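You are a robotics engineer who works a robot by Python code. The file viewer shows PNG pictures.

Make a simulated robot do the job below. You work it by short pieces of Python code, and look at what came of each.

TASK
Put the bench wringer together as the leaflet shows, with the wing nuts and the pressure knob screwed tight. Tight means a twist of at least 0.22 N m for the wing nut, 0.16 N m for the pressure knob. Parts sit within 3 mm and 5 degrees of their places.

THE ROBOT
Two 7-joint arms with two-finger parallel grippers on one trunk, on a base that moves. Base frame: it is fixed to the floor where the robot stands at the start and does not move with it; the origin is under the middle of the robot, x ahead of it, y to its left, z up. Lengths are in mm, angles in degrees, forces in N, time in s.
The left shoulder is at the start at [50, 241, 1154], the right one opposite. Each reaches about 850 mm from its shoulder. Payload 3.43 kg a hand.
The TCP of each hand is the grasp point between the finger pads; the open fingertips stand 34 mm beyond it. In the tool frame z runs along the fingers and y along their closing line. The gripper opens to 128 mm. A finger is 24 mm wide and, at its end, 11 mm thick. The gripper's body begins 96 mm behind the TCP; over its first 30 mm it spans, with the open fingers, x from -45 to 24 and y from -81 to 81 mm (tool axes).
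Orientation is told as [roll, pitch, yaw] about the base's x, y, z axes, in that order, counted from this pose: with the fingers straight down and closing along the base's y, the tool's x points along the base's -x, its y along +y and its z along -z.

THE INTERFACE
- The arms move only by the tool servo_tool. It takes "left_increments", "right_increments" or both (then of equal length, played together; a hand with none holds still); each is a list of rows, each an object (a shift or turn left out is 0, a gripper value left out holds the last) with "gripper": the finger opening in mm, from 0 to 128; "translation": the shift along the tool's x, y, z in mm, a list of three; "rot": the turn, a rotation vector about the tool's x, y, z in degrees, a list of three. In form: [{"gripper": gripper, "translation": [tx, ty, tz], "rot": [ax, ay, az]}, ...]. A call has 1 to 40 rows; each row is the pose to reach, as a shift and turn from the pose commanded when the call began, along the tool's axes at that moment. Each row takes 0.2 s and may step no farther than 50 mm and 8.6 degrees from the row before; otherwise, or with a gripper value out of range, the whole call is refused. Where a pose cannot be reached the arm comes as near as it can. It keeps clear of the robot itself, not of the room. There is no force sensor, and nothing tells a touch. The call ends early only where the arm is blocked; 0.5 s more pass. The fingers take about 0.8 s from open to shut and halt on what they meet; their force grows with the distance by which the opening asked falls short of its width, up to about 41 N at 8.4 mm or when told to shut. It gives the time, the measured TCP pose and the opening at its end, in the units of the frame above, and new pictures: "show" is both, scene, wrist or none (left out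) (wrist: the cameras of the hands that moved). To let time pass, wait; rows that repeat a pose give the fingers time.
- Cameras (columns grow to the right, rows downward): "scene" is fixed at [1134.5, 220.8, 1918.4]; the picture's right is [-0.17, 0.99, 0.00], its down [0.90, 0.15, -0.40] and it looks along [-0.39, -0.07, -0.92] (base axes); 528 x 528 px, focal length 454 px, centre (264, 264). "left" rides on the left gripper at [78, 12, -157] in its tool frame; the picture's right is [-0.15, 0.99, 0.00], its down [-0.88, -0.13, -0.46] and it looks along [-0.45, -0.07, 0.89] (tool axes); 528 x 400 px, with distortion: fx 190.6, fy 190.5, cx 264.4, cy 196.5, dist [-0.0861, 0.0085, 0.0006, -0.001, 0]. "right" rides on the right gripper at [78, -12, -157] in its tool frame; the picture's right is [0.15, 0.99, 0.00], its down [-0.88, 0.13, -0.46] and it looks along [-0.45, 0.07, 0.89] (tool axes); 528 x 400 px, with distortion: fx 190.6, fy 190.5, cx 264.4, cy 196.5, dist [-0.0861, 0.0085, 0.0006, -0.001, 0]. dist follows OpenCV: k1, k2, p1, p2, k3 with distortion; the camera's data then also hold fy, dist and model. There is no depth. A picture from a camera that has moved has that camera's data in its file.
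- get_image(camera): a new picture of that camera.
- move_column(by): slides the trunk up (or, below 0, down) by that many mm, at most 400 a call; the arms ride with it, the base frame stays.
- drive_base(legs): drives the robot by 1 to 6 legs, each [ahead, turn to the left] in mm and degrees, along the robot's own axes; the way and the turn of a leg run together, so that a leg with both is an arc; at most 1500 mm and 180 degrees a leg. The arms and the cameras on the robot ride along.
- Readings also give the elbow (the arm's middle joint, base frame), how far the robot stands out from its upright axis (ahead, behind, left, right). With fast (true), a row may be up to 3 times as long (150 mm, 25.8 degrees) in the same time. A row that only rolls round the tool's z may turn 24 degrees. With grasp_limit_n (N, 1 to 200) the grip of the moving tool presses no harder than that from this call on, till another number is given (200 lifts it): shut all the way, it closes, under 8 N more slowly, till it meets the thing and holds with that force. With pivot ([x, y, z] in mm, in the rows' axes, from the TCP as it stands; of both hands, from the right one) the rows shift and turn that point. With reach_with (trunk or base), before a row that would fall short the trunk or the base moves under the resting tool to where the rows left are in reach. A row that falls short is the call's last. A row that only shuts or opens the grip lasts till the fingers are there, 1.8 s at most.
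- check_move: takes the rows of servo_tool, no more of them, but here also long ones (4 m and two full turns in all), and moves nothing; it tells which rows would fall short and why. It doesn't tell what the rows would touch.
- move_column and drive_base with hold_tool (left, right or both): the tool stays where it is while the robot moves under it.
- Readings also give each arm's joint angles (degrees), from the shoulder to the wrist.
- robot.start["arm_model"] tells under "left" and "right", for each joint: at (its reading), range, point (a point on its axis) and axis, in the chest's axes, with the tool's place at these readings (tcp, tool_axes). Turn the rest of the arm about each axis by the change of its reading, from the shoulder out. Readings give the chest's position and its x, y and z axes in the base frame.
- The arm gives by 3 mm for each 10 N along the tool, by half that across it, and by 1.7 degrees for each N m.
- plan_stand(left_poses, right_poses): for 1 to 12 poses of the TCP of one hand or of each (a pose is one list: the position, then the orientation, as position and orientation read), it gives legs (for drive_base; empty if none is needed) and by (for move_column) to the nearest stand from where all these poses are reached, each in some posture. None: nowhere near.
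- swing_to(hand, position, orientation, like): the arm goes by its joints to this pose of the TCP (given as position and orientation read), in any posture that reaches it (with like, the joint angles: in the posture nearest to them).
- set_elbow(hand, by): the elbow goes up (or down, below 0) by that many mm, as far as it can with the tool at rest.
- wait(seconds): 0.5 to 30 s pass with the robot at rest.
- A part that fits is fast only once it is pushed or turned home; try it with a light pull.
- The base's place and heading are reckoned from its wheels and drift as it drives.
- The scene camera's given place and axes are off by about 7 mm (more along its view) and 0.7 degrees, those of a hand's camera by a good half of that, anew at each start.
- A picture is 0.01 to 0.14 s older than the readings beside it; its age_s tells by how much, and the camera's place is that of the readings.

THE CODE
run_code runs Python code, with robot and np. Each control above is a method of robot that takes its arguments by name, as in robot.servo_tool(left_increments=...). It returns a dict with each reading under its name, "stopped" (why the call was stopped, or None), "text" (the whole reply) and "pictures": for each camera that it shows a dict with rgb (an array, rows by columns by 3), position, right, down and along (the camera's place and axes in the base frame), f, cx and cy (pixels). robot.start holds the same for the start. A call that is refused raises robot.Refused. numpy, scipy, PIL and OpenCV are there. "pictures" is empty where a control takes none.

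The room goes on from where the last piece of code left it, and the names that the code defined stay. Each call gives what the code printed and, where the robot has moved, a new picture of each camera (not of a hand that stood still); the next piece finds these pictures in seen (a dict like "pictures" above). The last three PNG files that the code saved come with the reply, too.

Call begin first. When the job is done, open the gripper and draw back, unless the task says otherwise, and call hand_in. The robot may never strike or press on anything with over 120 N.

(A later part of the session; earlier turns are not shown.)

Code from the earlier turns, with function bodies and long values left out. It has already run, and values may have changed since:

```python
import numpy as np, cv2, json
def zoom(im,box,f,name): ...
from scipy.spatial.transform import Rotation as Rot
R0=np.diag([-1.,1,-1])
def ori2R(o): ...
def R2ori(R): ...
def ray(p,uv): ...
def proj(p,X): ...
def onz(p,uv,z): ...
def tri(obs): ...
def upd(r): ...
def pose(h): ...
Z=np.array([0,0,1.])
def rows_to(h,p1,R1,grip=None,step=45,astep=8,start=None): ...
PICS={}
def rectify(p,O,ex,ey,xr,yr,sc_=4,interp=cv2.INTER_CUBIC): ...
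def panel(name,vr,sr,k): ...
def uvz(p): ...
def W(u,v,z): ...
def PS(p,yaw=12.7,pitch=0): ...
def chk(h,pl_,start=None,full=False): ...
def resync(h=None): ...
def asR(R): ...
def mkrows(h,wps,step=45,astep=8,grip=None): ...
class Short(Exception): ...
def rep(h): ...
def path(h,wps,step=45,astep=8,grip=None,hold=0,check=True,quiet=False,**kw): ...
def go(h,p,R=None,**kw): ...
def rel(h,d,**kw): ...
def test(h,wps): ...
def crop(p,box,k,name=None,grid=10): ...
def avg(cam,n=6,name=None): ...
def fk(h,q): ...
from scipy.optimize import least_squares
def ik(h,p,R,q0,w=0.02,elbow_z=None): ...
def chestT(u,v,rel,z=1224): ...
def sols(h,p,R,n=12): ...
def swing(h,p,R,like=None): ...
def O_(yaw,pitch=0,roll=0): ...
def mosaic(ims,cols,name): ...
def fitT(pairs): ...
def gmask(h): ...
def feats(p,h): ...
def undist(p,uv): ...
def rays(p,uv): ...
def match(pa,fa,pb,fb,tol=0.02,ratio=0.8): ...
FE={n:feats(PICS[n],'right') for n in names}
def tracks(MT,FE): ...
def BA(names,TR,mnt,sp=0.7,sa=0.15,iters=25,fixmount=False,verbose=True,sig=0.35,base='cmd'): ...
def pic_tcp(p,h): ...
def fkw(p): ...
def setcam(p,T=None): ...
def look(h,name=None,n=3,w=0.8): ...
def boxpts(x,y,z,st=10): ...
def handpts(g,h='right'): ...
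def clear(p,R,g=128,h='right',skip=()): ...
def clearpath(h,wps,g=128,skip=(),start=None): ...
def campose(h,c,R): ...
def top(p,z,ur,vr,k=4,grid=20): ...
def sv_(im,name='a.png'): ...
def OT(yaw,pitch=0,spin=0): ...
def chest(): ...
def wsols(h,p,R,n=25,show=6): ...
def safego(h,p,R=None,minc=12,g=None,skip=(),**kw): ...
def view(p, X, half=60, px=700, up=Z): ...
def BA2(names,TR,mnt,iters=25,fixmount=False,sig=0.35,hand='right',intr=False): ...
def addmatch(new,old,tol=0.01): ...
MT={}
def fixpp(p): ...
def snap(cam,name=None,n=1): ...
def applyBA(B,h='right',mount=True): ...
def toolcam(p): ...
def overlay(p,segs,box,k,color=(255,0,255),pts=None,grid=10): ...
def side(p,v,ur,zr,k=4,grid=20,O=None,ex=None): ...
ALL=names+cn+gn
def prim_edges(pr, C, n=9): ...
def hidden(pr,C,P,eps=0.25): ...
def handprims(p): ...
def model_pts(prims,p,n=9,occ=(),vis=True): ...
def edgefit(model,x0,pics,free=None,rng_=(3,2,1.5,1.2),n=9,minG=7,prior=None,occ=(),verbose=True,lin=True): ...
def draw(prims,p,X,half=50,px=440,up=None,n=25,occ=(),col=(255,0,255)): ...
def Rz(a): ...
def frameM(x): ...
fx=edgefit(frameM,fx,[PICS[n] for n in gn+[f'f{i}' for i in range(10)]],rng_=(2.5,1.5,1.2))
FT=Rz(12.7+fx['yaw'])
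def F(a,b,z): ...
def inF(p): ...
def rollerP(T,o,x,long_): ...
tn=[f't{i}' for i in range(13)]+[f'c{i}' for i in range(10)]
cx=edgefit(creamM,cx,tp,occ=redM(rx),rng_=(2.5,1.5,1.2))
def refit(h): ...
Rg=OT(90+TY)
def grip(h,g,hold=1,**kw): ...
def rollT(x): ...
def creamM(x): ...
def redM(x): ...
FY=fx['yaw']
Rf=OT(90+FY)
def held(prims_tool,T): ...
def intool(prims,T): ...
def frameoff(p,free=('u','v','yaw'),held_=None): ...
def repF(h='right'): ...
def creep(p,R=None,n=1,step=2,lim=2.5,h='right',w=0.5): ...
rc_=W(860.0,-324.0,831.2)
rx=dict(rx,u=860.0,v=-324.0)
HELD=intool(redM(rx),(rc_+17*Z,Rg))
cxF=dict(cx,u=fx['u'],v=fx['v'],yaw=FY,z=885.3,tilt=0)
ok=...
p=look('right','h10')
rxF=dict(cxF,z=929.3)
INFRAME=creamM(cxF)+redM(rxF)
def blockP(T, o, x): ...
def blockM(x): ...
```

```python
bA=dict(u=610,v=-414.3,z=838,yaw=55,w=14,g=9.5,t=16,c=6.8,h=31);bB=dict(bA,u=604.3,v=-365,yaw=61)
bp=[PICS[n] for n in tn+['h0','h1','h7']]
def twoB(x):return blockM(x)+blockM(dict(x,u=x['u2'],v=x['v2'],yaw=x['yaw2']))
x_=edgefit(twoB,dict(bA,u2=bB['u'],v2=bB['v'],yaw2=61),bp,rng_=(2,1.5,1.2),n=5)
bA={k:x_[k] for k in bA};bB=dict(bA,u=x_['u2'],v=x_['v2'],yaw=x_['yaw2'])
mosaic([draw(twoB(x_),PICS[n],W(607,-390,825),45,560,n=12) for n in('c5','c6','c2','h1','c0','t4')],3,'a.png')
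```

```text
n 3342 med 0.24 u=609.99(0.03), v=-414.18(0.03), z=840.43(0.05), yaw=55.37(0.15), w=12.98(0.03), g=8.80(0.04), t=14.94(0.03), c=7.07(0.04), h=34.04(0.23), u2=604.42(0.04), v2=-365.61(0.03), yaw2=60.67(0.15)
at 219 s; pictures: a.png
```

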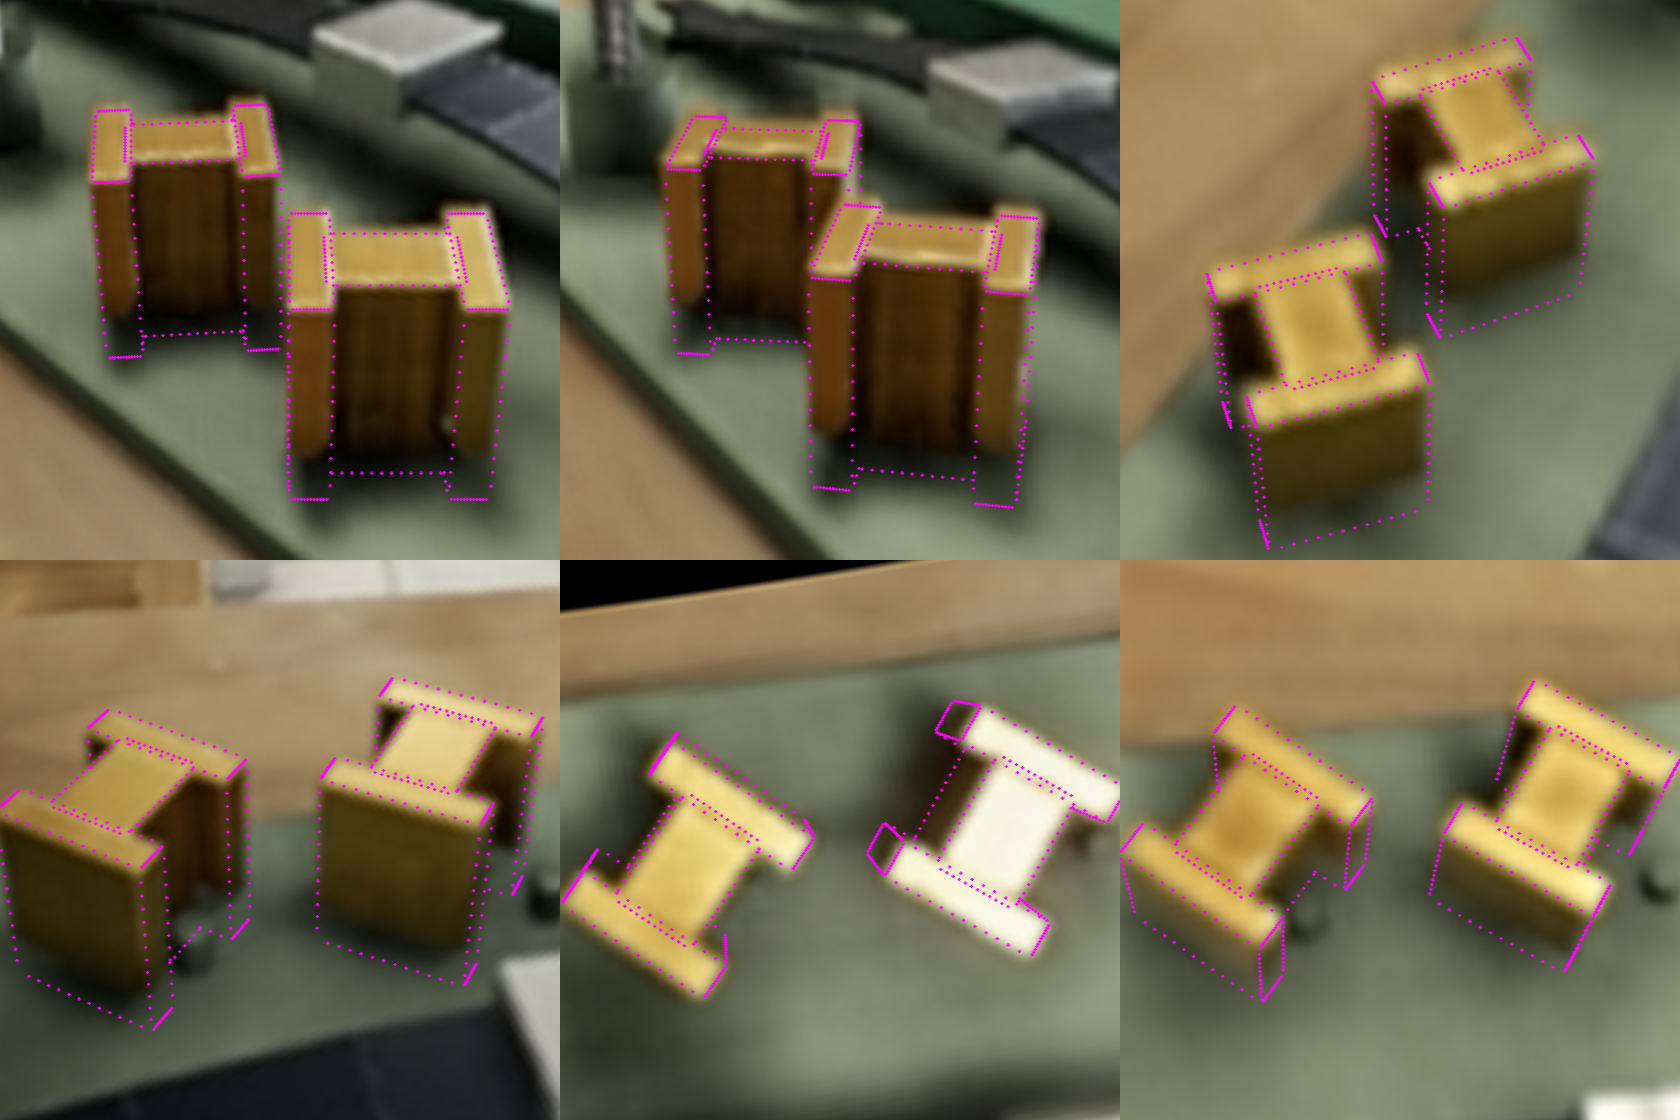

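```python
bA['h']=bB['h']=27
def pickpose(b,depth=12):return W(b['u'],b['v'],b['z']-depth+34),OT(b['yaw'])
pA,RA=pickpose(bA)
wp=[(W(850,-100,1080),OT(60)),(W(700,-350,1000),RA),(pA+40*Z,RA)]
print(clearpath('right',wp,44),test('right',wp))
path('right',wp,grip=44)
p=look('right','k0')
x_=edgefit(blockM,bA,[p],free=['u','v','yaw'],rng_=(2,1.5),n=7)
sv_(np.hstack([draw(blockM(bA),p,W(bA['u'],bA['v'],835),45,700,n=10),crop(p,(180,60,380,260),3.5)]))
```

```text
[(15, 'frameR'), (93, 'frameR'), (8, 'tray')] every row is in reach
right uvz [ 609.1 -412.5  902.1] ori [-0.1  0.2 68. ] err [-0.9  1.7 -0.3] [-0.2 -0.  -0.1] grip 44.4 j [94, 141, -102, 97, 85, -81, -71]
n 103 med 0.23 u=610.58(0.11), v=-416.03(0.11), yaw=55.46(0.47)
at 224 s; pictures: scene, right, a.png
```

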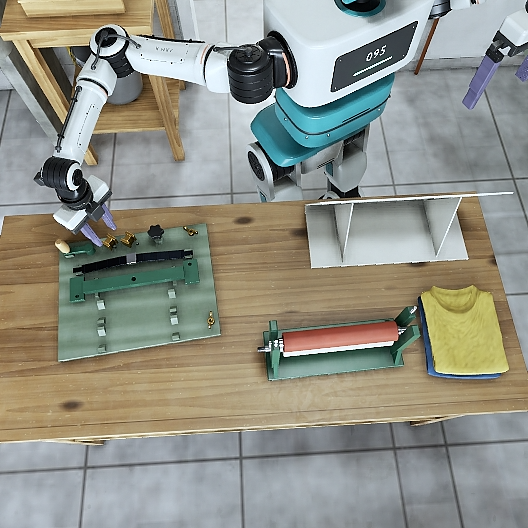

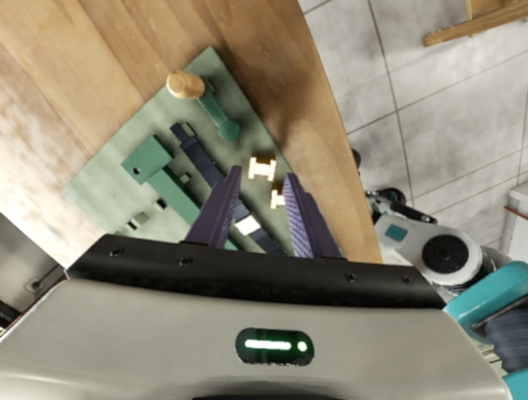

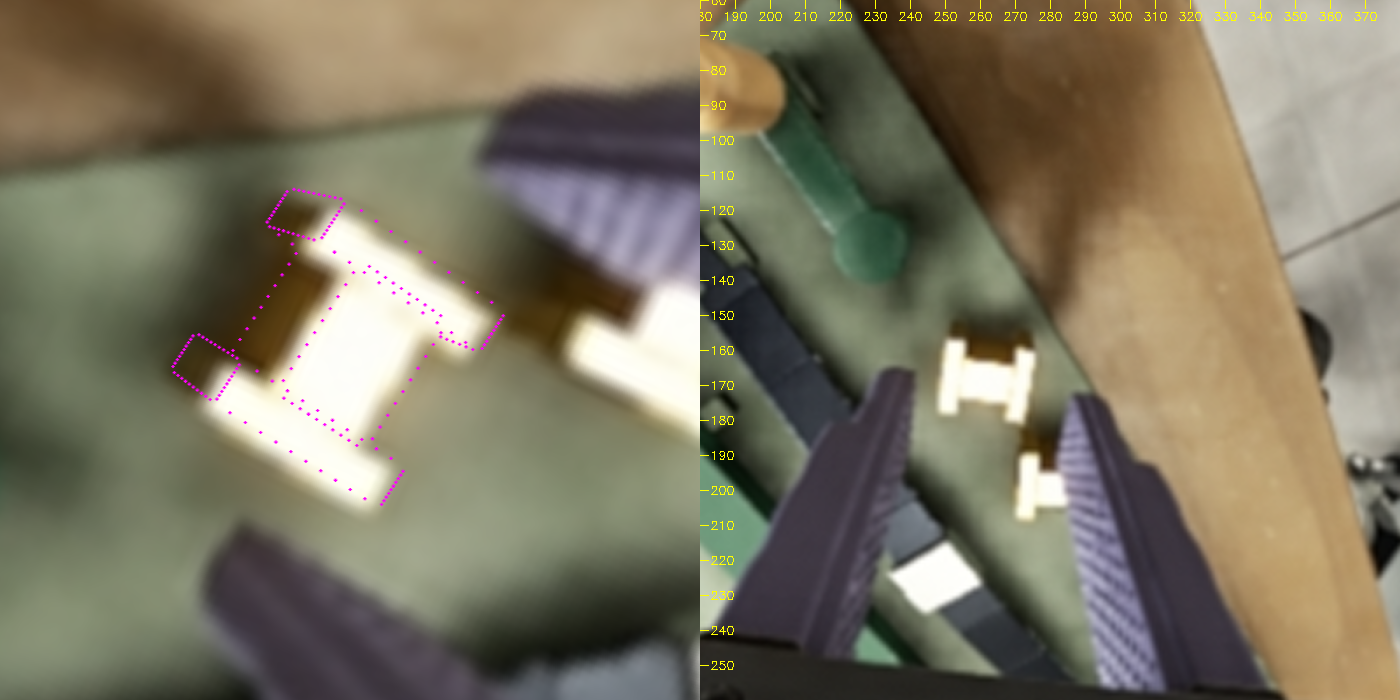

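```python
def buildmap(names_):
    TRx=[[o for o in t if o[0] in names_] for t in tracks(MT,FE)];MP=[];MD=[];MC=[]
    lut={n:{tuple(np.round(uv,2)):i for i,uv in enumerate(FE[n][0])} for n in names_}
    for t in TRx:
        if len(t)<3:continue
        for rep_ in range(3):
            x,e=tri([(PICS[n],uv) for n,uv in t])
            ep=np.array([np.linalg.norm(proj(PICS[n],x)[0]-uv) for n,uv in t])
            if ep.max()<0.9 or len(t)<=3:break
            t=[o for o,k in zip(t,ep) if k<ep.max()]
        if ep.max()>=0.9:continue
        ds=np.array([x-PICS[n]['position'] for n,_ in t]);dn=ds/np.linalg.norm(ds,axis=1,keepdims=True)
        if (dn@dn.T).min()>np.cos(np.radians(10)):continue
        for n,uv in t:MP.append(x);MD.append(FE[n][1][lut[n][uv]])
    return np.array(MP),np.array(MD)
MAP=buildmap(ALL);print(len(MAP[0]),len(np.unique(MAP[0],axis=0)))
def localize(p,tol=5,verbose=True,sp=1.5,sa=0.25,apply=True):
    h=p['hand'];uv,d_,sz=feats(p,h);T0=p.get('T0',p['cmd']);setcam(p,T0)
    X,D=MAP;c=X-p['position'];ok=(c@p['along'])>0.45*np.linalg.norm(c,axis=1);X,D=X[ok],D[ok]
    q=proj(p,X);near=np.linalg.norm(q[:,None]-uv[None],axis=2)<tol
    S=np.where(near,np.sqrt(np.maximum(2-2*D@d_.T,0)),9);j=S.argmin(1);s_=S.min(1);g=s_<0.45
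    best={}
    for x,jj,ss in zip(X[g],j[g],s_[g]):
        k=tuple(x)
        if k not in best or ss<best[k][1]:best[k]=(jj,ss)
    X=np.array(list(best));q=uv[[v[0] for v in best.values()]]
    def T_(x):return T0[0]+x[:3],Rot.from_rotvec(x[3:],degrees=True).as_matrix()@T0[1]
    def f(x):return np.concatenate([((proj(setcam(p,T_(x)),X)-q)/0.35).ravel(),x/np.array([sp]*3+[sa]*3)*0.7])
    x=np.zeros(6)
    for fs in(5,2,1):s=least_squares(f,x,loss='cauchy',f_scale=fs);x=s.x
    e=np.linalg.norm(s.fun[:-6].reshape(-1,2),axis=1)*0.35
    if apply:p['T']=T_(x)
    setcam(p)
    if verbose:print('loc n',len(X),'inl',int((e<0.8).sum()),'d uvz',np.round(uvz(x[:3]),2).tolist(),'rot',np.round(uvz(x[3:]),2).tolist(),'| read',np.round(uvz(p['tcp']-T0[0]),1).tolist(),np.round(uvz(Rot.from_matrix(p['R']@T0[1].T).as_rotvec(degrees=True)),1).tolist())
    return T_(x)
for n in ['h0','h1','h3','h4','h5','h6','d0','d1','h7','h8','h9','h10','k0']:
    print(n,end=' ');localize(PICS[n])
```

```text
3660 776
h0 loc n 29 inl 10 d uvz [0.17, -0.19, 0.69] rot [-0.03, 0.0, -0.16] | read [0.4, 0.1, 0.6] [-0.1, 0.1, -0.1]
h1 loc n 13 inl 6 d uvz [-0.26, -0.05, 0.18] rot [0.03, 0.09, -0.09] | read [-0.5, -0.7, 0.7] [-0.1, 0.1, -0.1]
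h3 loc n 12 inl 5 d uvz [1.53, -0.29, -1.11] rot [0.03, 0.26, -0.17] | read [2.4, 0.5, -0.5] [0.1, 0.2, -0.2]
h4 loc n 70 inl 40 d uvz [0.38, -0.62, 0.51] rot [-0.07, 0.05, 0.07] | read [0.1, 0.4, 0.4] [-0.2, 0.1, 0.1]
h5 loc n 61 inl 41 d uvz [-0.8, -0.49, -0.37] rot [-0.09, 0.05, -0.07] | read [0.1, -0.8, -0.6] [-0.2, 0.2, -0.2]
h6 loc n 32 inl 22 d uvz [-0.73, 0.09, 2.23] rot [-0.07, 0.04, 0.18] | read [0.2, -0.3, 1.9] [-0.1, 0.1, 0.1]
d0 loc n 54 inl 26 d uvz [-0.5, -0.88, -0.79] rot [-0.0, -0.0, 0.1] | read [0.2, 0.1, -2.0] [-0.1, -0.0, 0.2]
d1 loc n 19 inl 8 d uvz [0.77, -3.04, -0.19] rot [-0.06, 0.33, -0.16] | read [2.2, -1.3, 0.5] [-0.3, 0.2, -0.3]
h7 loc n 16 inl 9 d uvz [-1.19, -0.31, -0.72] rot [-0.31, -0.27, -0.05] | read [0.1, 0.1, -1.3] [-0.4, -0.1, -0.1]
h8 loc n 18 inl 8 d uvz [-0.77, -0.43, -0.75] rot [-0.1, -0.11, 0.04] | read [-1.1, -1.1, -0.7] [-0.1, -0.0, -0.0]
h9 loc n 53 inl 42 d uvz [-0.51, 0.48, -0.94] rot [-0.01, 0.09, 0.05] | read [-0.1, 1.1, -1.7] [-0.2, 0.1, 0.1]
h10 loc n 62 inl 35 d uvz [-1.05, -0.51, 0.06] rot [0.06, 0.09, 0.04] | read [-1.1, 1.5, -1.1] [-0.0, 0.1, 0.1]
k0 loc n 34 inl 23 d uvz [-0.56, 1.79, 1.23] rot [-0.15, 0.05, -0.12] | read [-0.8, 1.9, -0.0] [-0.2, 0.0, -0.1]
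at 224 s; pictures: none, as the robot has not moved
```

```python
go('right',pA,RA,step=10)
p=look('right','k1');localize(p)
x_=edgefit(blockM,bA,[p],free=['u','v','yaw'],rng_=(2,1.5),n=7)
grip('right',0)
rel('right',60*Z,step=10)
p=look('right','k2',5)
def tcam(p):
    q=toolcam(p);q['istool']=True;return q
def blockT(x):
    T=R0@Rot.from_euler('xyz',[x['rx'],x['ry'],x['yaw']],degrees=True).as_matrix()
    return blockP(T,np.array([x['x'],x['y'],x['z']]),x)
bt0=dict(bA,x=0,y=0,z=22,rx=0,ry=0,yaw=0)
bt=edgefit(blockT,bt0,[tcam(p)],free=['x','y','yaw'],rng_=(2,1.5,1),n=9)
sv_(np.hstack([draw(blockT(bt),tcam(p),[0,0,30],30,700,n=10,up=np.array([1.,0,0])),draw([],tcam(p),[0,0,30],30,700,n=10,up=np.array([1.,0,0]))]))
```

```text
right uvz [ 609.9 -414.   862.6] ori [ 0.   0.2 68. ] err [-0.1  0.2  0.2] [-0.2  0.1 -0.1] grip 44.4 j [97, 140, -110, 94, 83, -76, -71]
loc n 22 inl 10 d uvz [0.05, 1.18, 0.21] rot [-0.38, 0.1, -0.21] | read [-0.3, 0.3, 0.7] [-0.2, 0.0, -0.1]
n 104 med 0.21 u=610.45(0.10), v=-413.64(0.09), yaw=55.45(0.42)
right uvz [ 610.6 -413.9  862.7] ori [-0.1  0.2 68. ] err [0.6 0.3 0.3] [-0.2 -0.  -0.1] grip 28.6 j [97, 140, -110, 94, 83, -76, -71]
right uvz [ 610.7 -415.1  921.4] ori [-0.1  0.2 68. ] err [ 0.7 -0.9 -1. ] [-0.2 -0.  -0.1] grip 28.6 j [90, 141, -98, 97, 89, -83, -71]
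n 124 med 0.25 x=0.11(0.09), y=-0.21(0.11), yaw=0.85(0.41)
at 230 s; pictures: scene, right, a.png
```

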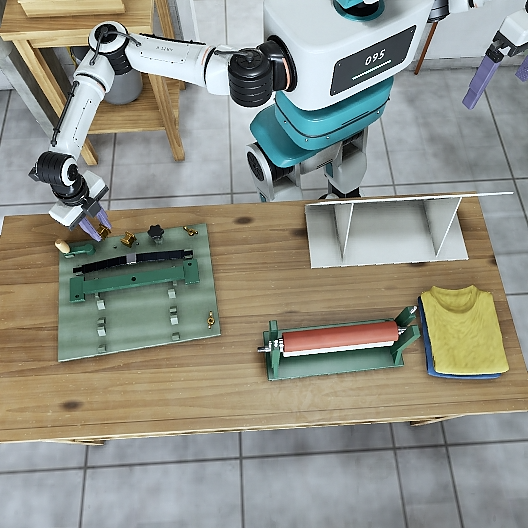

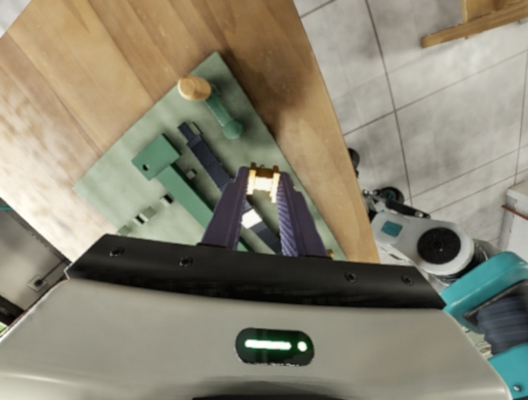

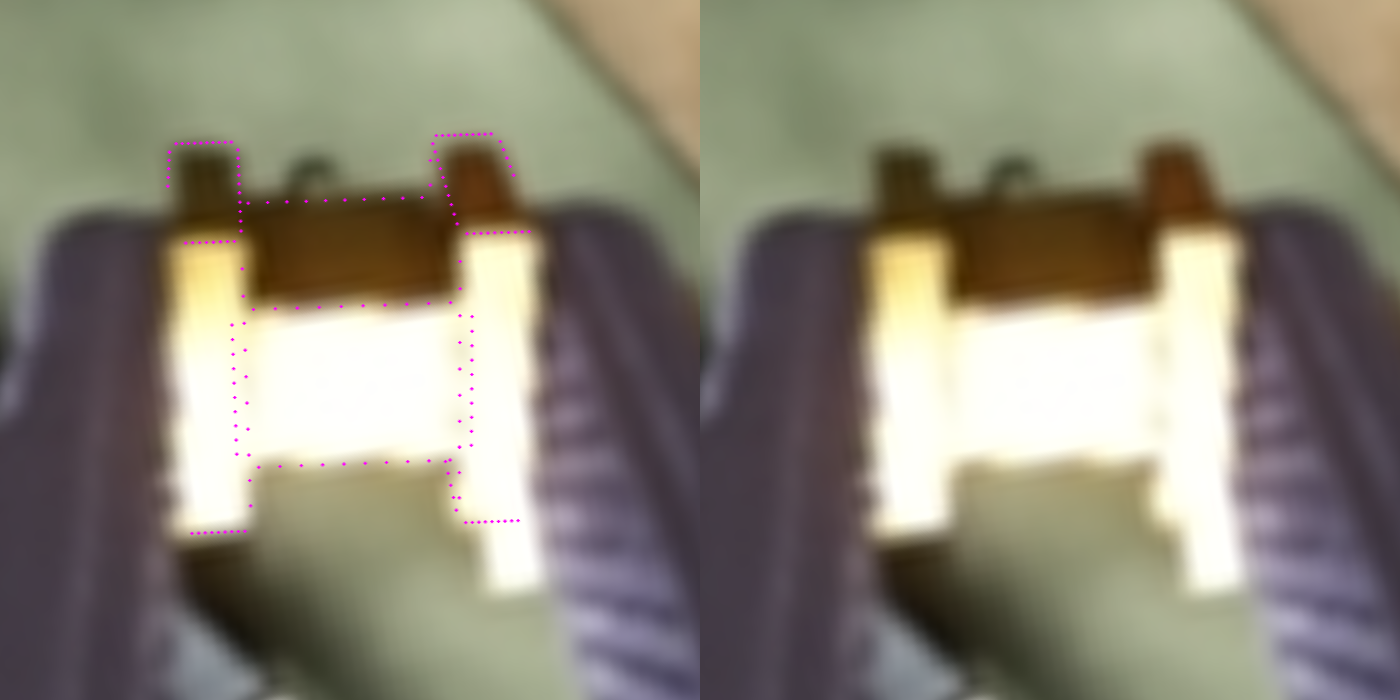

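```python
fx['H']=995.3;fx['T']=15.8
def frameAll():return frameM(fx)+INFRAME
def locedge(p,prims=None,held_=None,sp=2,sa=0.15,rng_=(2.5,1.5,1.2),n=13,verbose=True,extra=()):
    T0=p['cmd'];setcam(p,T0);p['T']=T0
    prims=prims or frameAll();occ=held(held_ if held_ is not None else HELD,T0)+list(extra)
    def M(x):
        Rx=Rot.from_rotvec(FT@[x['ra'],x['rb'],x['rz']],degrees=True).as_matrix();t=FT@[x['a'],x['b'],x['z']]
        return [(pr[0],Rx@pr[1],Rx@(pr[2]-T0[0])+T0[0]+t)+tuple(pr[3:]) for pr in prims]
    Rr=FT.T@Rot.from_matrix(p['R']@T0[1].T).as_rotvec(degrees=True)*0.7;tr_=FT.T@(p['tcp']-T0[0])*0.6
    x0=dict(a=-tr_[0],b=-tr_[1],z=-tr_[2],ra=-Rr[0],rb=-Rr[1],rz=-Rr[2])
    x=edgefit(M,x0,[p],rng_=rng_,n=n,occ=occ,verbose=False,prior=dict(a=0.7,b=0.7,z=0.6,ra=0.05,rb=0.05,rz=0.05))
    Rx=Rot.from_rotvec(FT@[x['ra'],x['rb'],x['rz']],degrees=True).as_matrix();t=FT@[x['a'],x['b'],x['z']]
    p['T']=(T0[0]-Rx.T@t,Rx.T@T0[1]);setcam(p)
    if verbose:print('true TCP abz',np.round(inF(p['T'][0]),2).tolist(),'cmd',np.round(inF(T0[0]),2).tolist(),'rot',[round(-x[k],2) for k in('ra','rb','rz')],'| read',np.round(inF(p['tcp']),1).tolist())
    return p['T']
HELD=blockT(dict(bt,yaw=0,h=28))
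Rb=OT(FY)
wp=[(W(700,-330,1050),OT(40)),(F(0,-260,1110),Rb),(F(0,-145,1105),Rb),(F(0,-145,1064),Rb)]
path('right',wp[:3],step=35);go('right',*wp[3],step=8)
p=look('right','k3');T=locedge(p);localize(dict(p))
sv_(np.hstack([draw(frameAll()+held(HELD,T),p,F(0,-145,1005),45,700,n=20),draw([],p,F(0,-145,1005),45,700)]))
```

```text
right uvz [ 924.4    6.  1103.7] ori [ 0.   0.  16.1] err [ 0.8  0.4 -1.3] [ 0.   0.  -0.1] grip 28.6 j [97, 60, -75, 74, 87, -112, 39]
right uvz [ 923.8    4.3 1062.9] ori [ 0.   0.  16.1] err [ 0.1 -1.3 -1.1] [ 0.   0.  -0.1] grip 28.6 j [92, 62, -75, 77, 87, -107, 40]
true TCP abz [-1.25, -145.44, 1063.31] cmd [-0.0, -145.0, 1064.0] rot [np.float64(-0.04), np.float64(-0.01), np.float64(-0.2)] | read [0.2, -146.1, 1063.2]
loc n 81 inl 63 d uvz [0.02, -0.44, -0.88] rot [-0.09, 0.07, 0.02] | read [0.3, -1.1, -0.8] [-0.2, -0.0, -0.0]
at 237 s; pictures: scene, right, a.png
```

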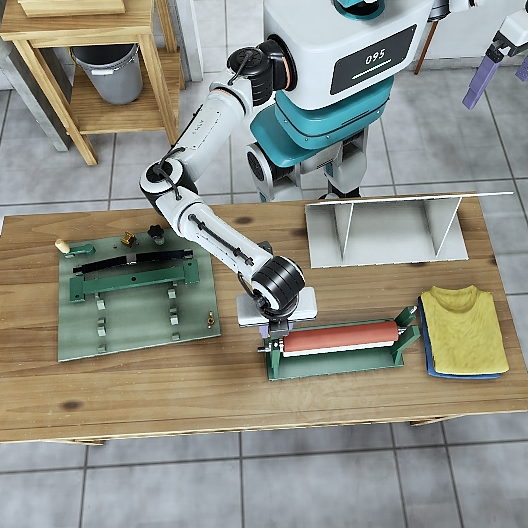

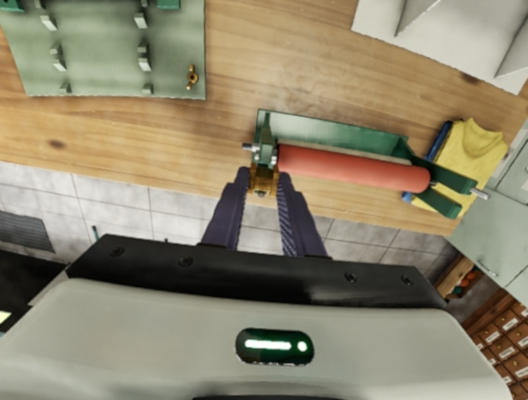

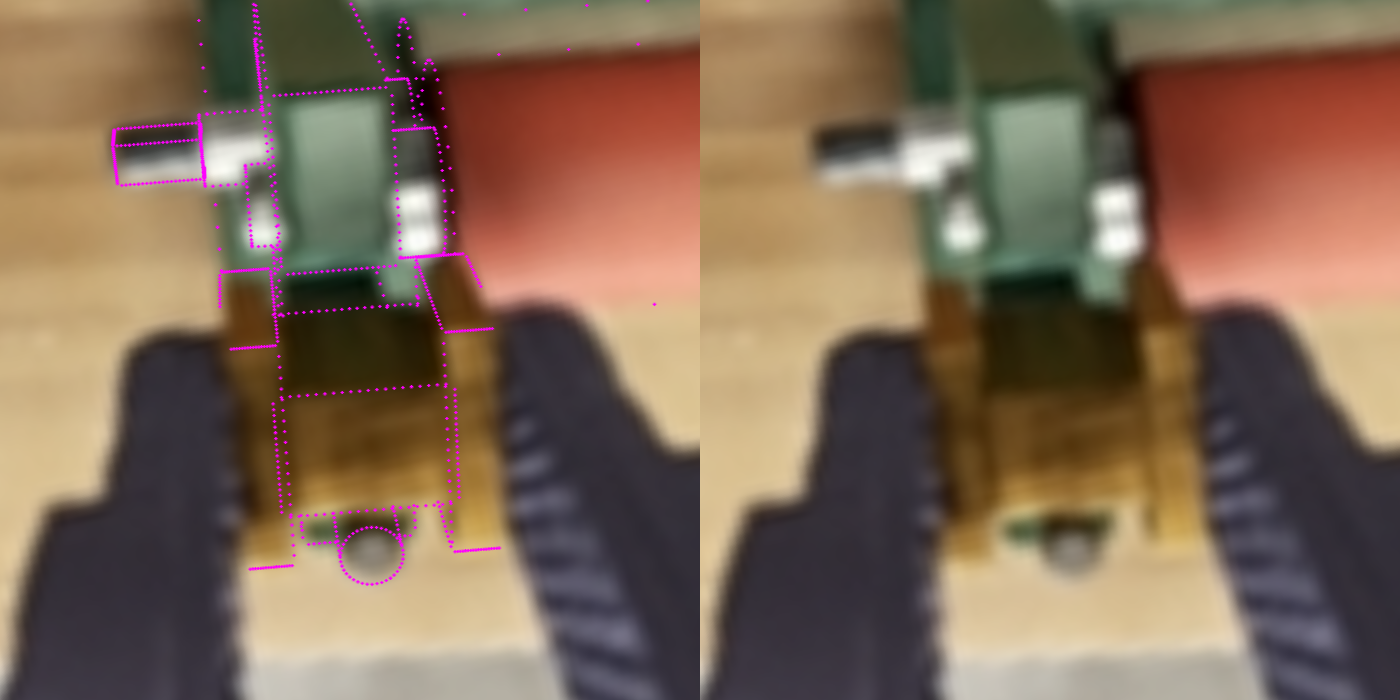

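```python
go('right',F(0.4,-144.7,1060),step=2,quiet=True)
ok=creep(F(0.4,-144.7,1036),n=6,lim=2.4)
p=look('right','k4');T=localize(p)
sv_(np.hstack([draw(frameAll()+held(HELD,T),p,F(0,-145,1000),45,700,n=20),draw([],p,F(0,-145,1000),45,700)]))
```

```text
abz [   0.4 -144.7 1056. ] lag [1.2 0.2 0.9] rot [-0.2 -0.   0.1] grip 28.6
abz [   0.4 -144.7 1052. ] lag [ 0.6 -0.8 -0.7] rot [-0.1  0.1 -0. ] grip 28.6
abz [   0.4 -144.7 1048. ] lag [ 0.4 -0.1 -1.5] rot [-0.1  0.1 -0. ] grip 28.6
abz [   0.4 -144.7 1044. ] lag [ 0.2  0.9 -1.6] rot [-0.1  0.1 -0. ] grip 28.6
abz [   0.4 -144.7 1040. ] lag [ 1.4 -0.5  0.2] rot [-0.1  0.  -0. ] grip 28.6
abz [   0.4 -144.7 1036. ] lag [ 0.6 -0.9 -1.7] rot [-0.1  0.  -0. ] grip 28.6
loc n 76 inl 59 d uvz [-0.1, -0.13, -0.82] rot [-0.07, 0.02, 0.01] | read [0.7, -0.8, -1.6] [-0.1, -0.1, 0.2]
at 246 s; pictures: scene, right, a.png
```

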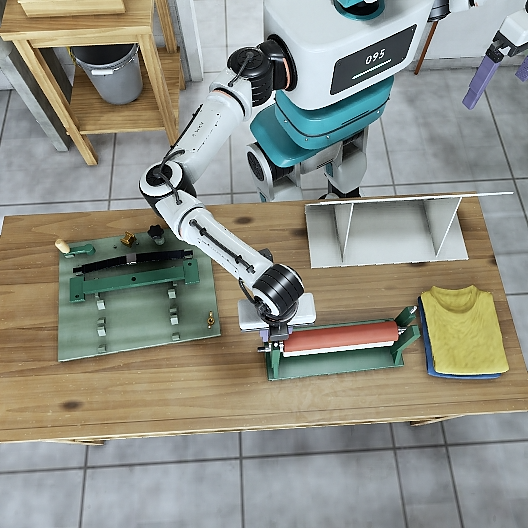

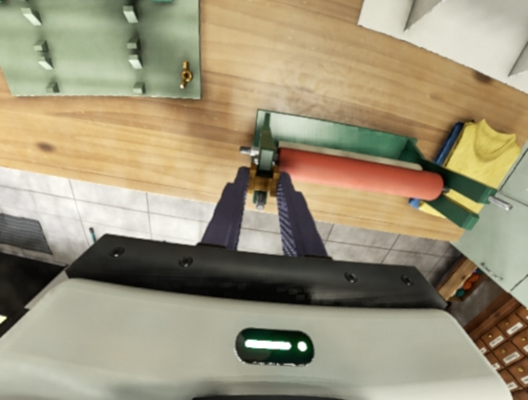

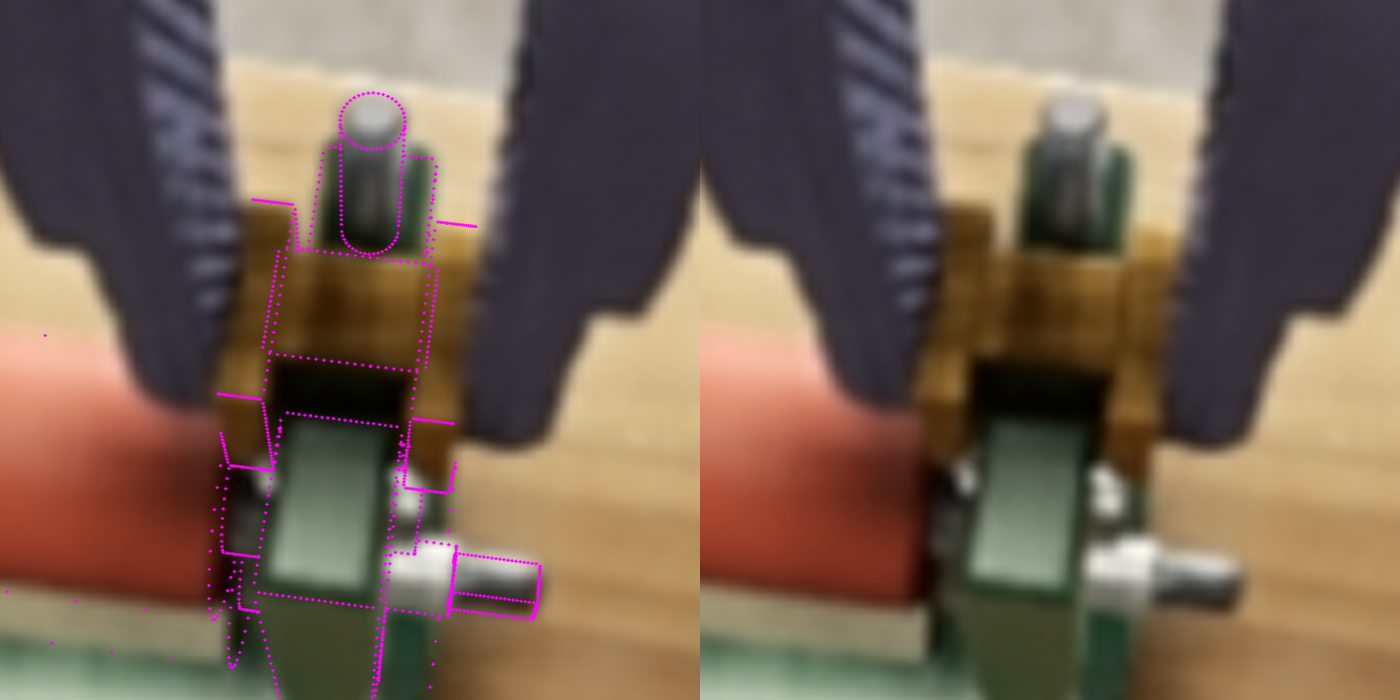

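```python
ok=creep(F(0.4,-144.7,997),n=3,step=4,lim=2.6)
def touchdown(a,b,z0,z1,dz=1.5,lim=1.3,R=None):
    z=z0
    while z>z1:
        z-=dz;go('right',F(a,b,z),R,step=1,quiet=True);upd(robot.wait(seconds=0.5));l=repF()
        if l[2]>lim or np.abs(l[:2]).max()>3:return z
    return None
if ok:print(touchdown(0.4,-144.7,997,984))
p=look('right','k5');T=localize(p)
sv_(np.hstack([draw(frameAll()+held(HELD,T),p,F(0,-145,970),45,700,n=20),draw([],p,F(0,-145,970),45,700)]))
```

```text
abz [   0.4 -144.7 1023. ] lag [-0.5  0.  -1. ] rot [-0.1  0.1 -0. ] grip 28.6
abz [   0.4 -144.7 1010. ] lag [ 0.5  0.2 -1.5] rot [-0.1  0.1 -0. ] grip 28.6
abz [   0.4 -144.7  997. ] lag [ 0.2  0.3 -0.1] rot [-0.1  0.  -0. ] grip 28.6
abz [   0.4 -144.7  995.5] lag [ 0.8  1.8 -1.7] rot [-0.1  0.  -0. ] grip 28.6
abz [   0.4 -144.7  994. ] lag [ 0.1  1.5 -1.6] rot [-0.1  0.  -0. ] grip 28.6
abz [   0.4 -144.7  992.5] lag [ 0.3 -0.  -0.6] rot [-0.1  0.  -0. ] grip 28.6
abz [   0.4 -144.7  991. ] lag [ 0.6 -0.  -1.5] rot [-0.1  0.  -0. ] grip 28.6
abz [   0.4 -144.7  989.5] lag [ 0.6  0.6 -1.3] rot [-0.1  0.  -0. ] grip 28.6
abz [   0.4 -144.7  988. ] lag [0.5 0.7 0.2] rot [-0.1 -0.1 -0. ] grip 28.6
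abz [   0.4 -144.7  986.5] lag [0.5 0.6 1.7] rot [-0.1 -0.1 -0. ] grip 28.6
986.5
loc n 87 inl 60 d uvz [-0.48, 0.07, 2.91] rot [-0.01, -0.13, -0.01] | read [0.5, 0.7, 1.7] [0.0, -0.1, -0.0]
at 259 s; pictures: scene, right, a.png
```

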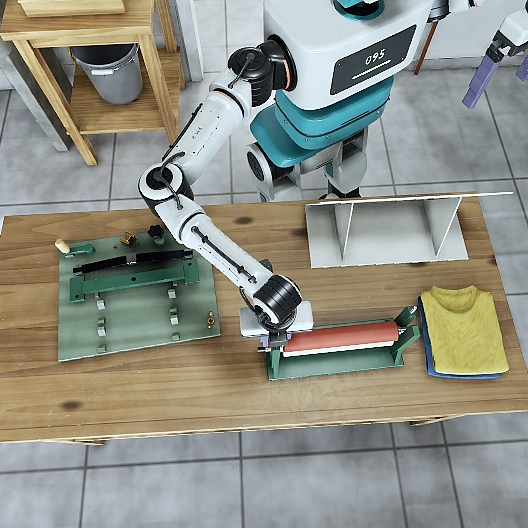

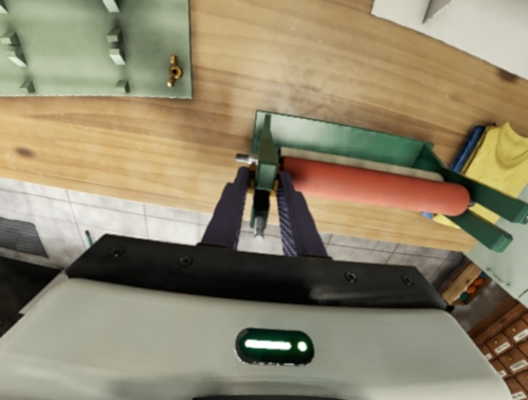

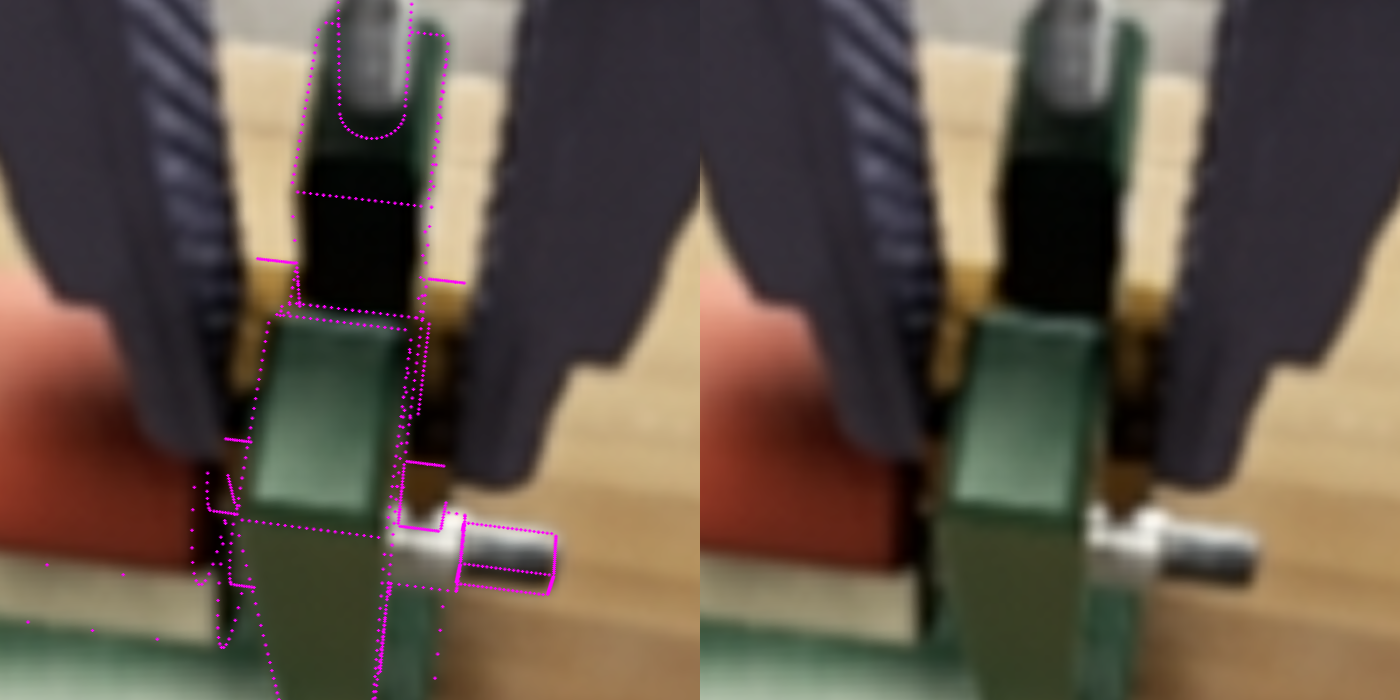

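```python
go('right',F(0.4,-144.7,988.5),quiet=True)
grip('right',42)
go('right',F(0.4,-144.7,1090),step=20)
p=look('right','k6');localize(p)
bR=dict(bA,u=uvz(F(0,-145,0))[0],v=uvz(F(0,-145,0))[1],z=966.6,yaw=FY,h=28)
pB,RB=pickpose(bB)
wp=[(F(0,-260,1100),Rb),(W(720,-330,1000),OT(45)),(pB+40*Z,RB)]
print(test('right',wp+[(pB,RB)]))
path('right',wp,grip=44)
p=look('right','k7');localize(p)
x_=edgefit(blockM,bB,[p],free=['u','v','yaw'],rng_=(2,1.5),n=7);print(bB)
sv_(np.hstack([draw(frameAll()+blockM(bR),PICS['k6'],F(0,-145,980),45,700,n=15),draw(blockM(bB),p,W(bB['u'],bB['v'],835),45,700,n=10)]))
```

```text
right uvz [923.3   6.9 987.4] ori [-0.1 -0.1 16.2] err [-0.7  0.9 -1.1] [-0.1 -0.1 -0. ] grip 41.9 j [85, 64, -79, 80, 87, -96, 40]
right uvz [ 924.     5.7 1089. ] ori [-0.1 -0.2 16.3] err [-0.  -0.2 -1. ] [-0.  -0.2  0.1] grip 41.9 j [95, 60, -74, 75, 87, -110, 39]
loc n 90 inl 73 d uvz [-0.73, -0.64, 0.16] rot [-0.01, -0.05, 0.03] | read [-0.0, -0.1, -1.3] [-0.2, -0.2, 0.1]
every row is in reach
right uvz [ 606.1 -367.2  901.8] ori [-0.2  0.1 73.5] err [ 1.7 -1.6 -0.6] [-0.2 -0.2  0.1] grip 44.1 j [96, 145, -101, 108, 83, -84, -68]
loc n 29 inl 16 d uvz [0.33, 0.08, -1.45] rot [-0.25, -0.02, -0.23] | read [1.7, -1.5, -0.5] [-0.1, -0.0, -0.1]
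n 102 med 0.21 u=604.50(0.10), v=-365.03(0.11), yaw=60.62(0.44)
{'u': np.float64(604.4204643521167), 'v': np.float64(-365.6128117746966), 'z': np.float64(840.429535764246), 'yaw': np.float64(60.66778845726256), 'w': np.float64(12.978484533637106), 'g': np.float64(8.80448869495799), 't': np.float64(14.9399684110018), 'c': np.float64(7.070605051763839), 'h': 27}
at 268 s; pictures: scene, right, a.png
```

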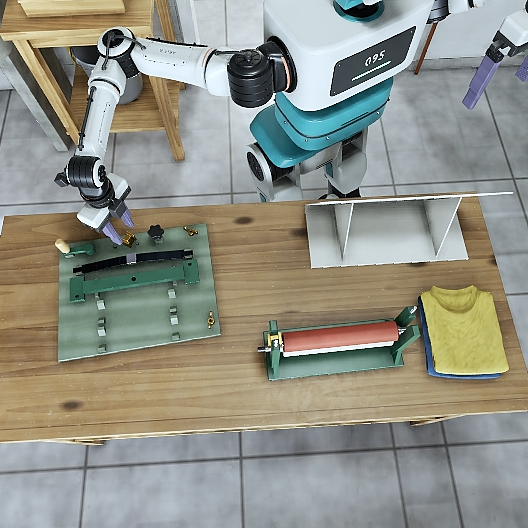

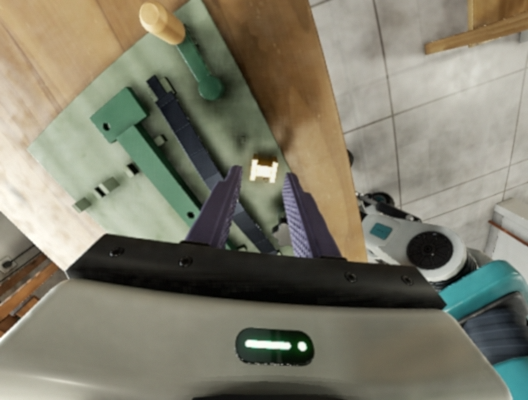

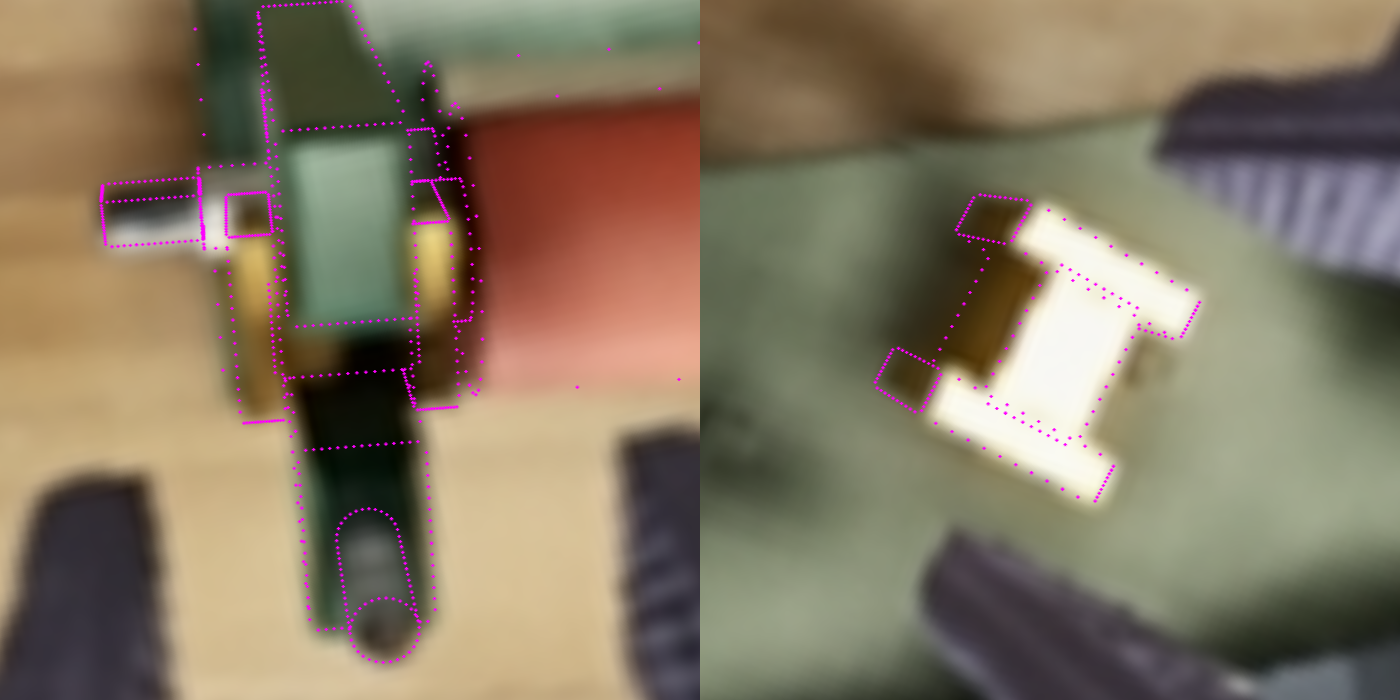

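```python
go('right',pB+W(0,0.4,0.5),RB,step=10)
grip('right',0)
rel('right',30*Z,step=10,quiet=True);rel('right',W(15,-15,35),step=20,quiet=True)
p=look('right','k8',5)
bt=edgefit(blockT,bt0,[tcam(p)],free=['x','y','yaw'],rng_=(2,1.5,1),n=9)
HELD=blockT(dict(bt,yaw=0,h=28));INFRAME=creamM(cxF)+redM(rxF)+blockM(bR)
wp=[(W(720,-330,1050),OT(40)),(F(0,-260,1115),Rb),(F(0,145,1110),Rb),(F(0,145,1064),Rb)]
path('right',wp[:3],step=35);go('right',*wp[3],step=8)
p=look('right','k9');T=locedge(p);T=localize(p)
sv_(np.hstack([draw(frameAll()+held(HELD,T),p,F(0,145,1005),45,700,n=20),draw([],p,F(0,145,1005),45,700)]))
```

```text
right uvz [ 605.5 -364.6  862.4] ori [ 0.   0.2 73.3] err [ 1.1  0.6 -0.5] [-0.2  0.1 -0.1] grip 44.1 j [93, 143, -109, 106, 82, -75, -67]
right uvz [ 605.5 -364.6  862.5] ori [-0.1  0.2 73.3] err [ 1.1  0.6 -0.4] [-0.2 -0.  -0.1] grip 28.5 j [93, 143, -109, 106, 82, -75, -67]
n 125 med 0.25 x=-0.76(0.09), y=-0.12(0.11), yaw=0.57(0.41)
right uvz [ 905.4  294.2 1107.7] ori [-0.2 -0.2 16.3] err [-0.4 -0.8 -2.3] [-0.1 -0.2  0.1] grip 28.5 j [101, 13, -81, 38, 87, -106, 50]
right uvz [ 905.3  296.1 1063. ] ori [-0.2 -0.2 16.3] err [-0.5  1.  -1. ] [-0.1 -0.2  0.1] grip 28.5 j [98, 16, -84, 45, 89, -101, 53]
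true TCP abz [-1.29, 145.46, 1062.04] cmd [0.0, 145.0, 1064.0] rot [np.float64(-0.48), np.float64(-0.15), np.float64(-0.11)] | read [-0.3, 146.0, 1063.0]
loc n 50 inl 41 d uvz [-0.85, -0.91, -0.02] rot [-0.03, -0.13, -0.04] | read [-0.4, 1.0, -1.0] [-0.2, -0.2, 0.1]
at 281 s; pictures: scene, right, a.png
```

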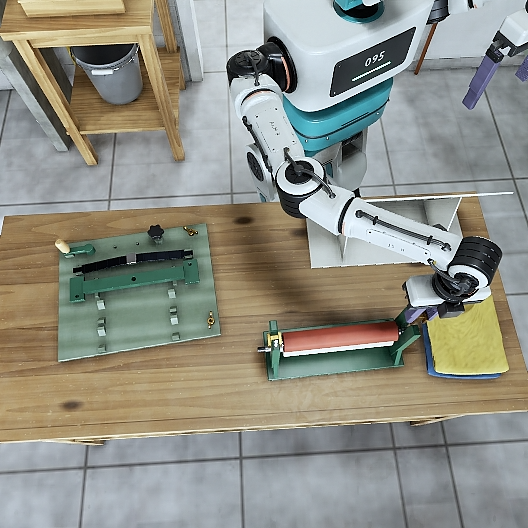

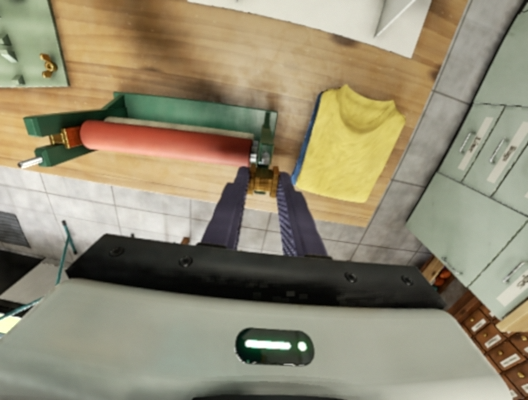

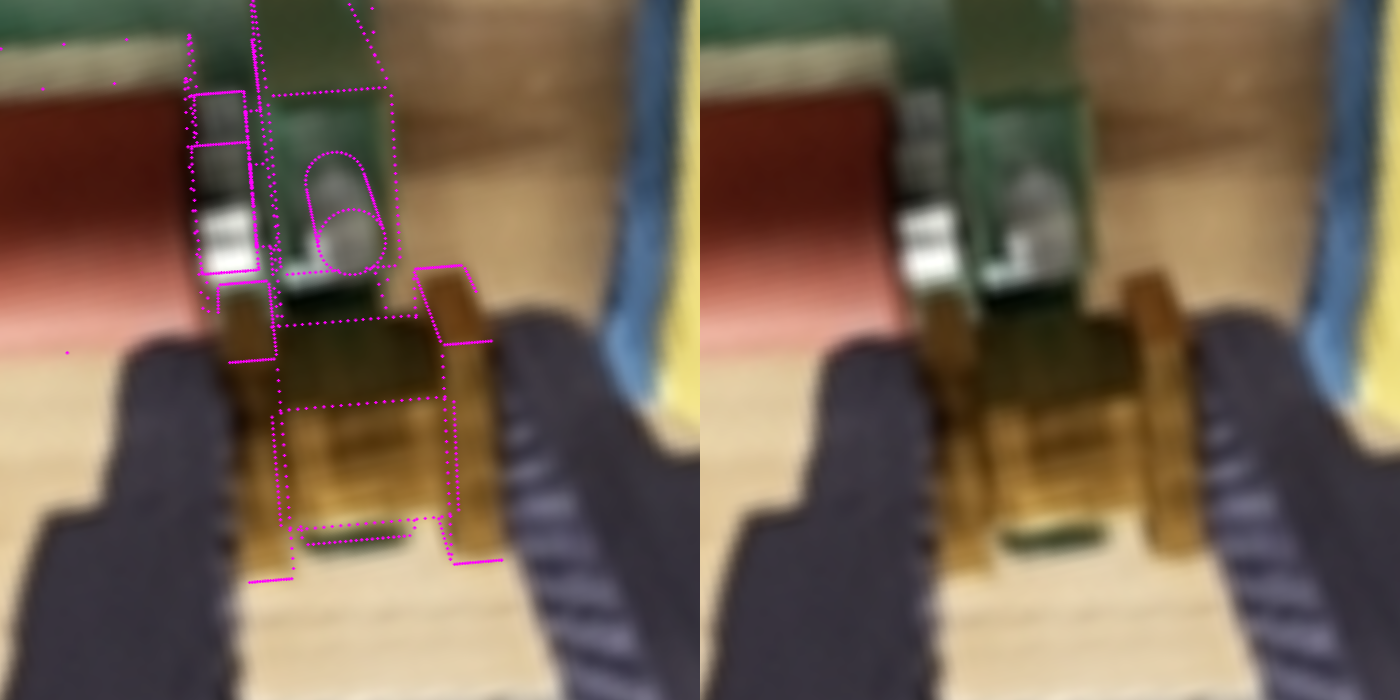

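```python
go('right',F(0.1,145,1060),step=2,quiet=True)
ok=creep(F(0.1,145,1036),n=6,lim=2.6)
if ok:ok=creep(F(0.1,145,993),n=3,step=4,lim=2.8)
if ok:print(touchdown(0.1,145,993,984))
p=look('right','k10');T=localize(p)
sv_(np.hstack([draw(frameAll()+held(HELD,T),p,F(0,145,970),45,700,n=20),draw([],p,F(0,145,970),45,700)]))
```

```text
abz [   0.1  145.  1056. ] lag [ 0.2  0.5 -1.1] rot [-0.2 -0.2  0.1] grip 28.5
abz [   0.1  145.  1052. ] lag [-0.5  0.8 -3.2] rot [-0.2 -0.2  0.1] grip 28.5
LAG, halted
loc n 58 inl 41 d uvz [-0.07, -0.47, -0.73] rot [-0.06, -0.1, -0.04] | read [-0.5, 0.8, -3.1] [-0.2, -0.2, 0.1]
at 285 s; pictures: scene, right, a.png
```

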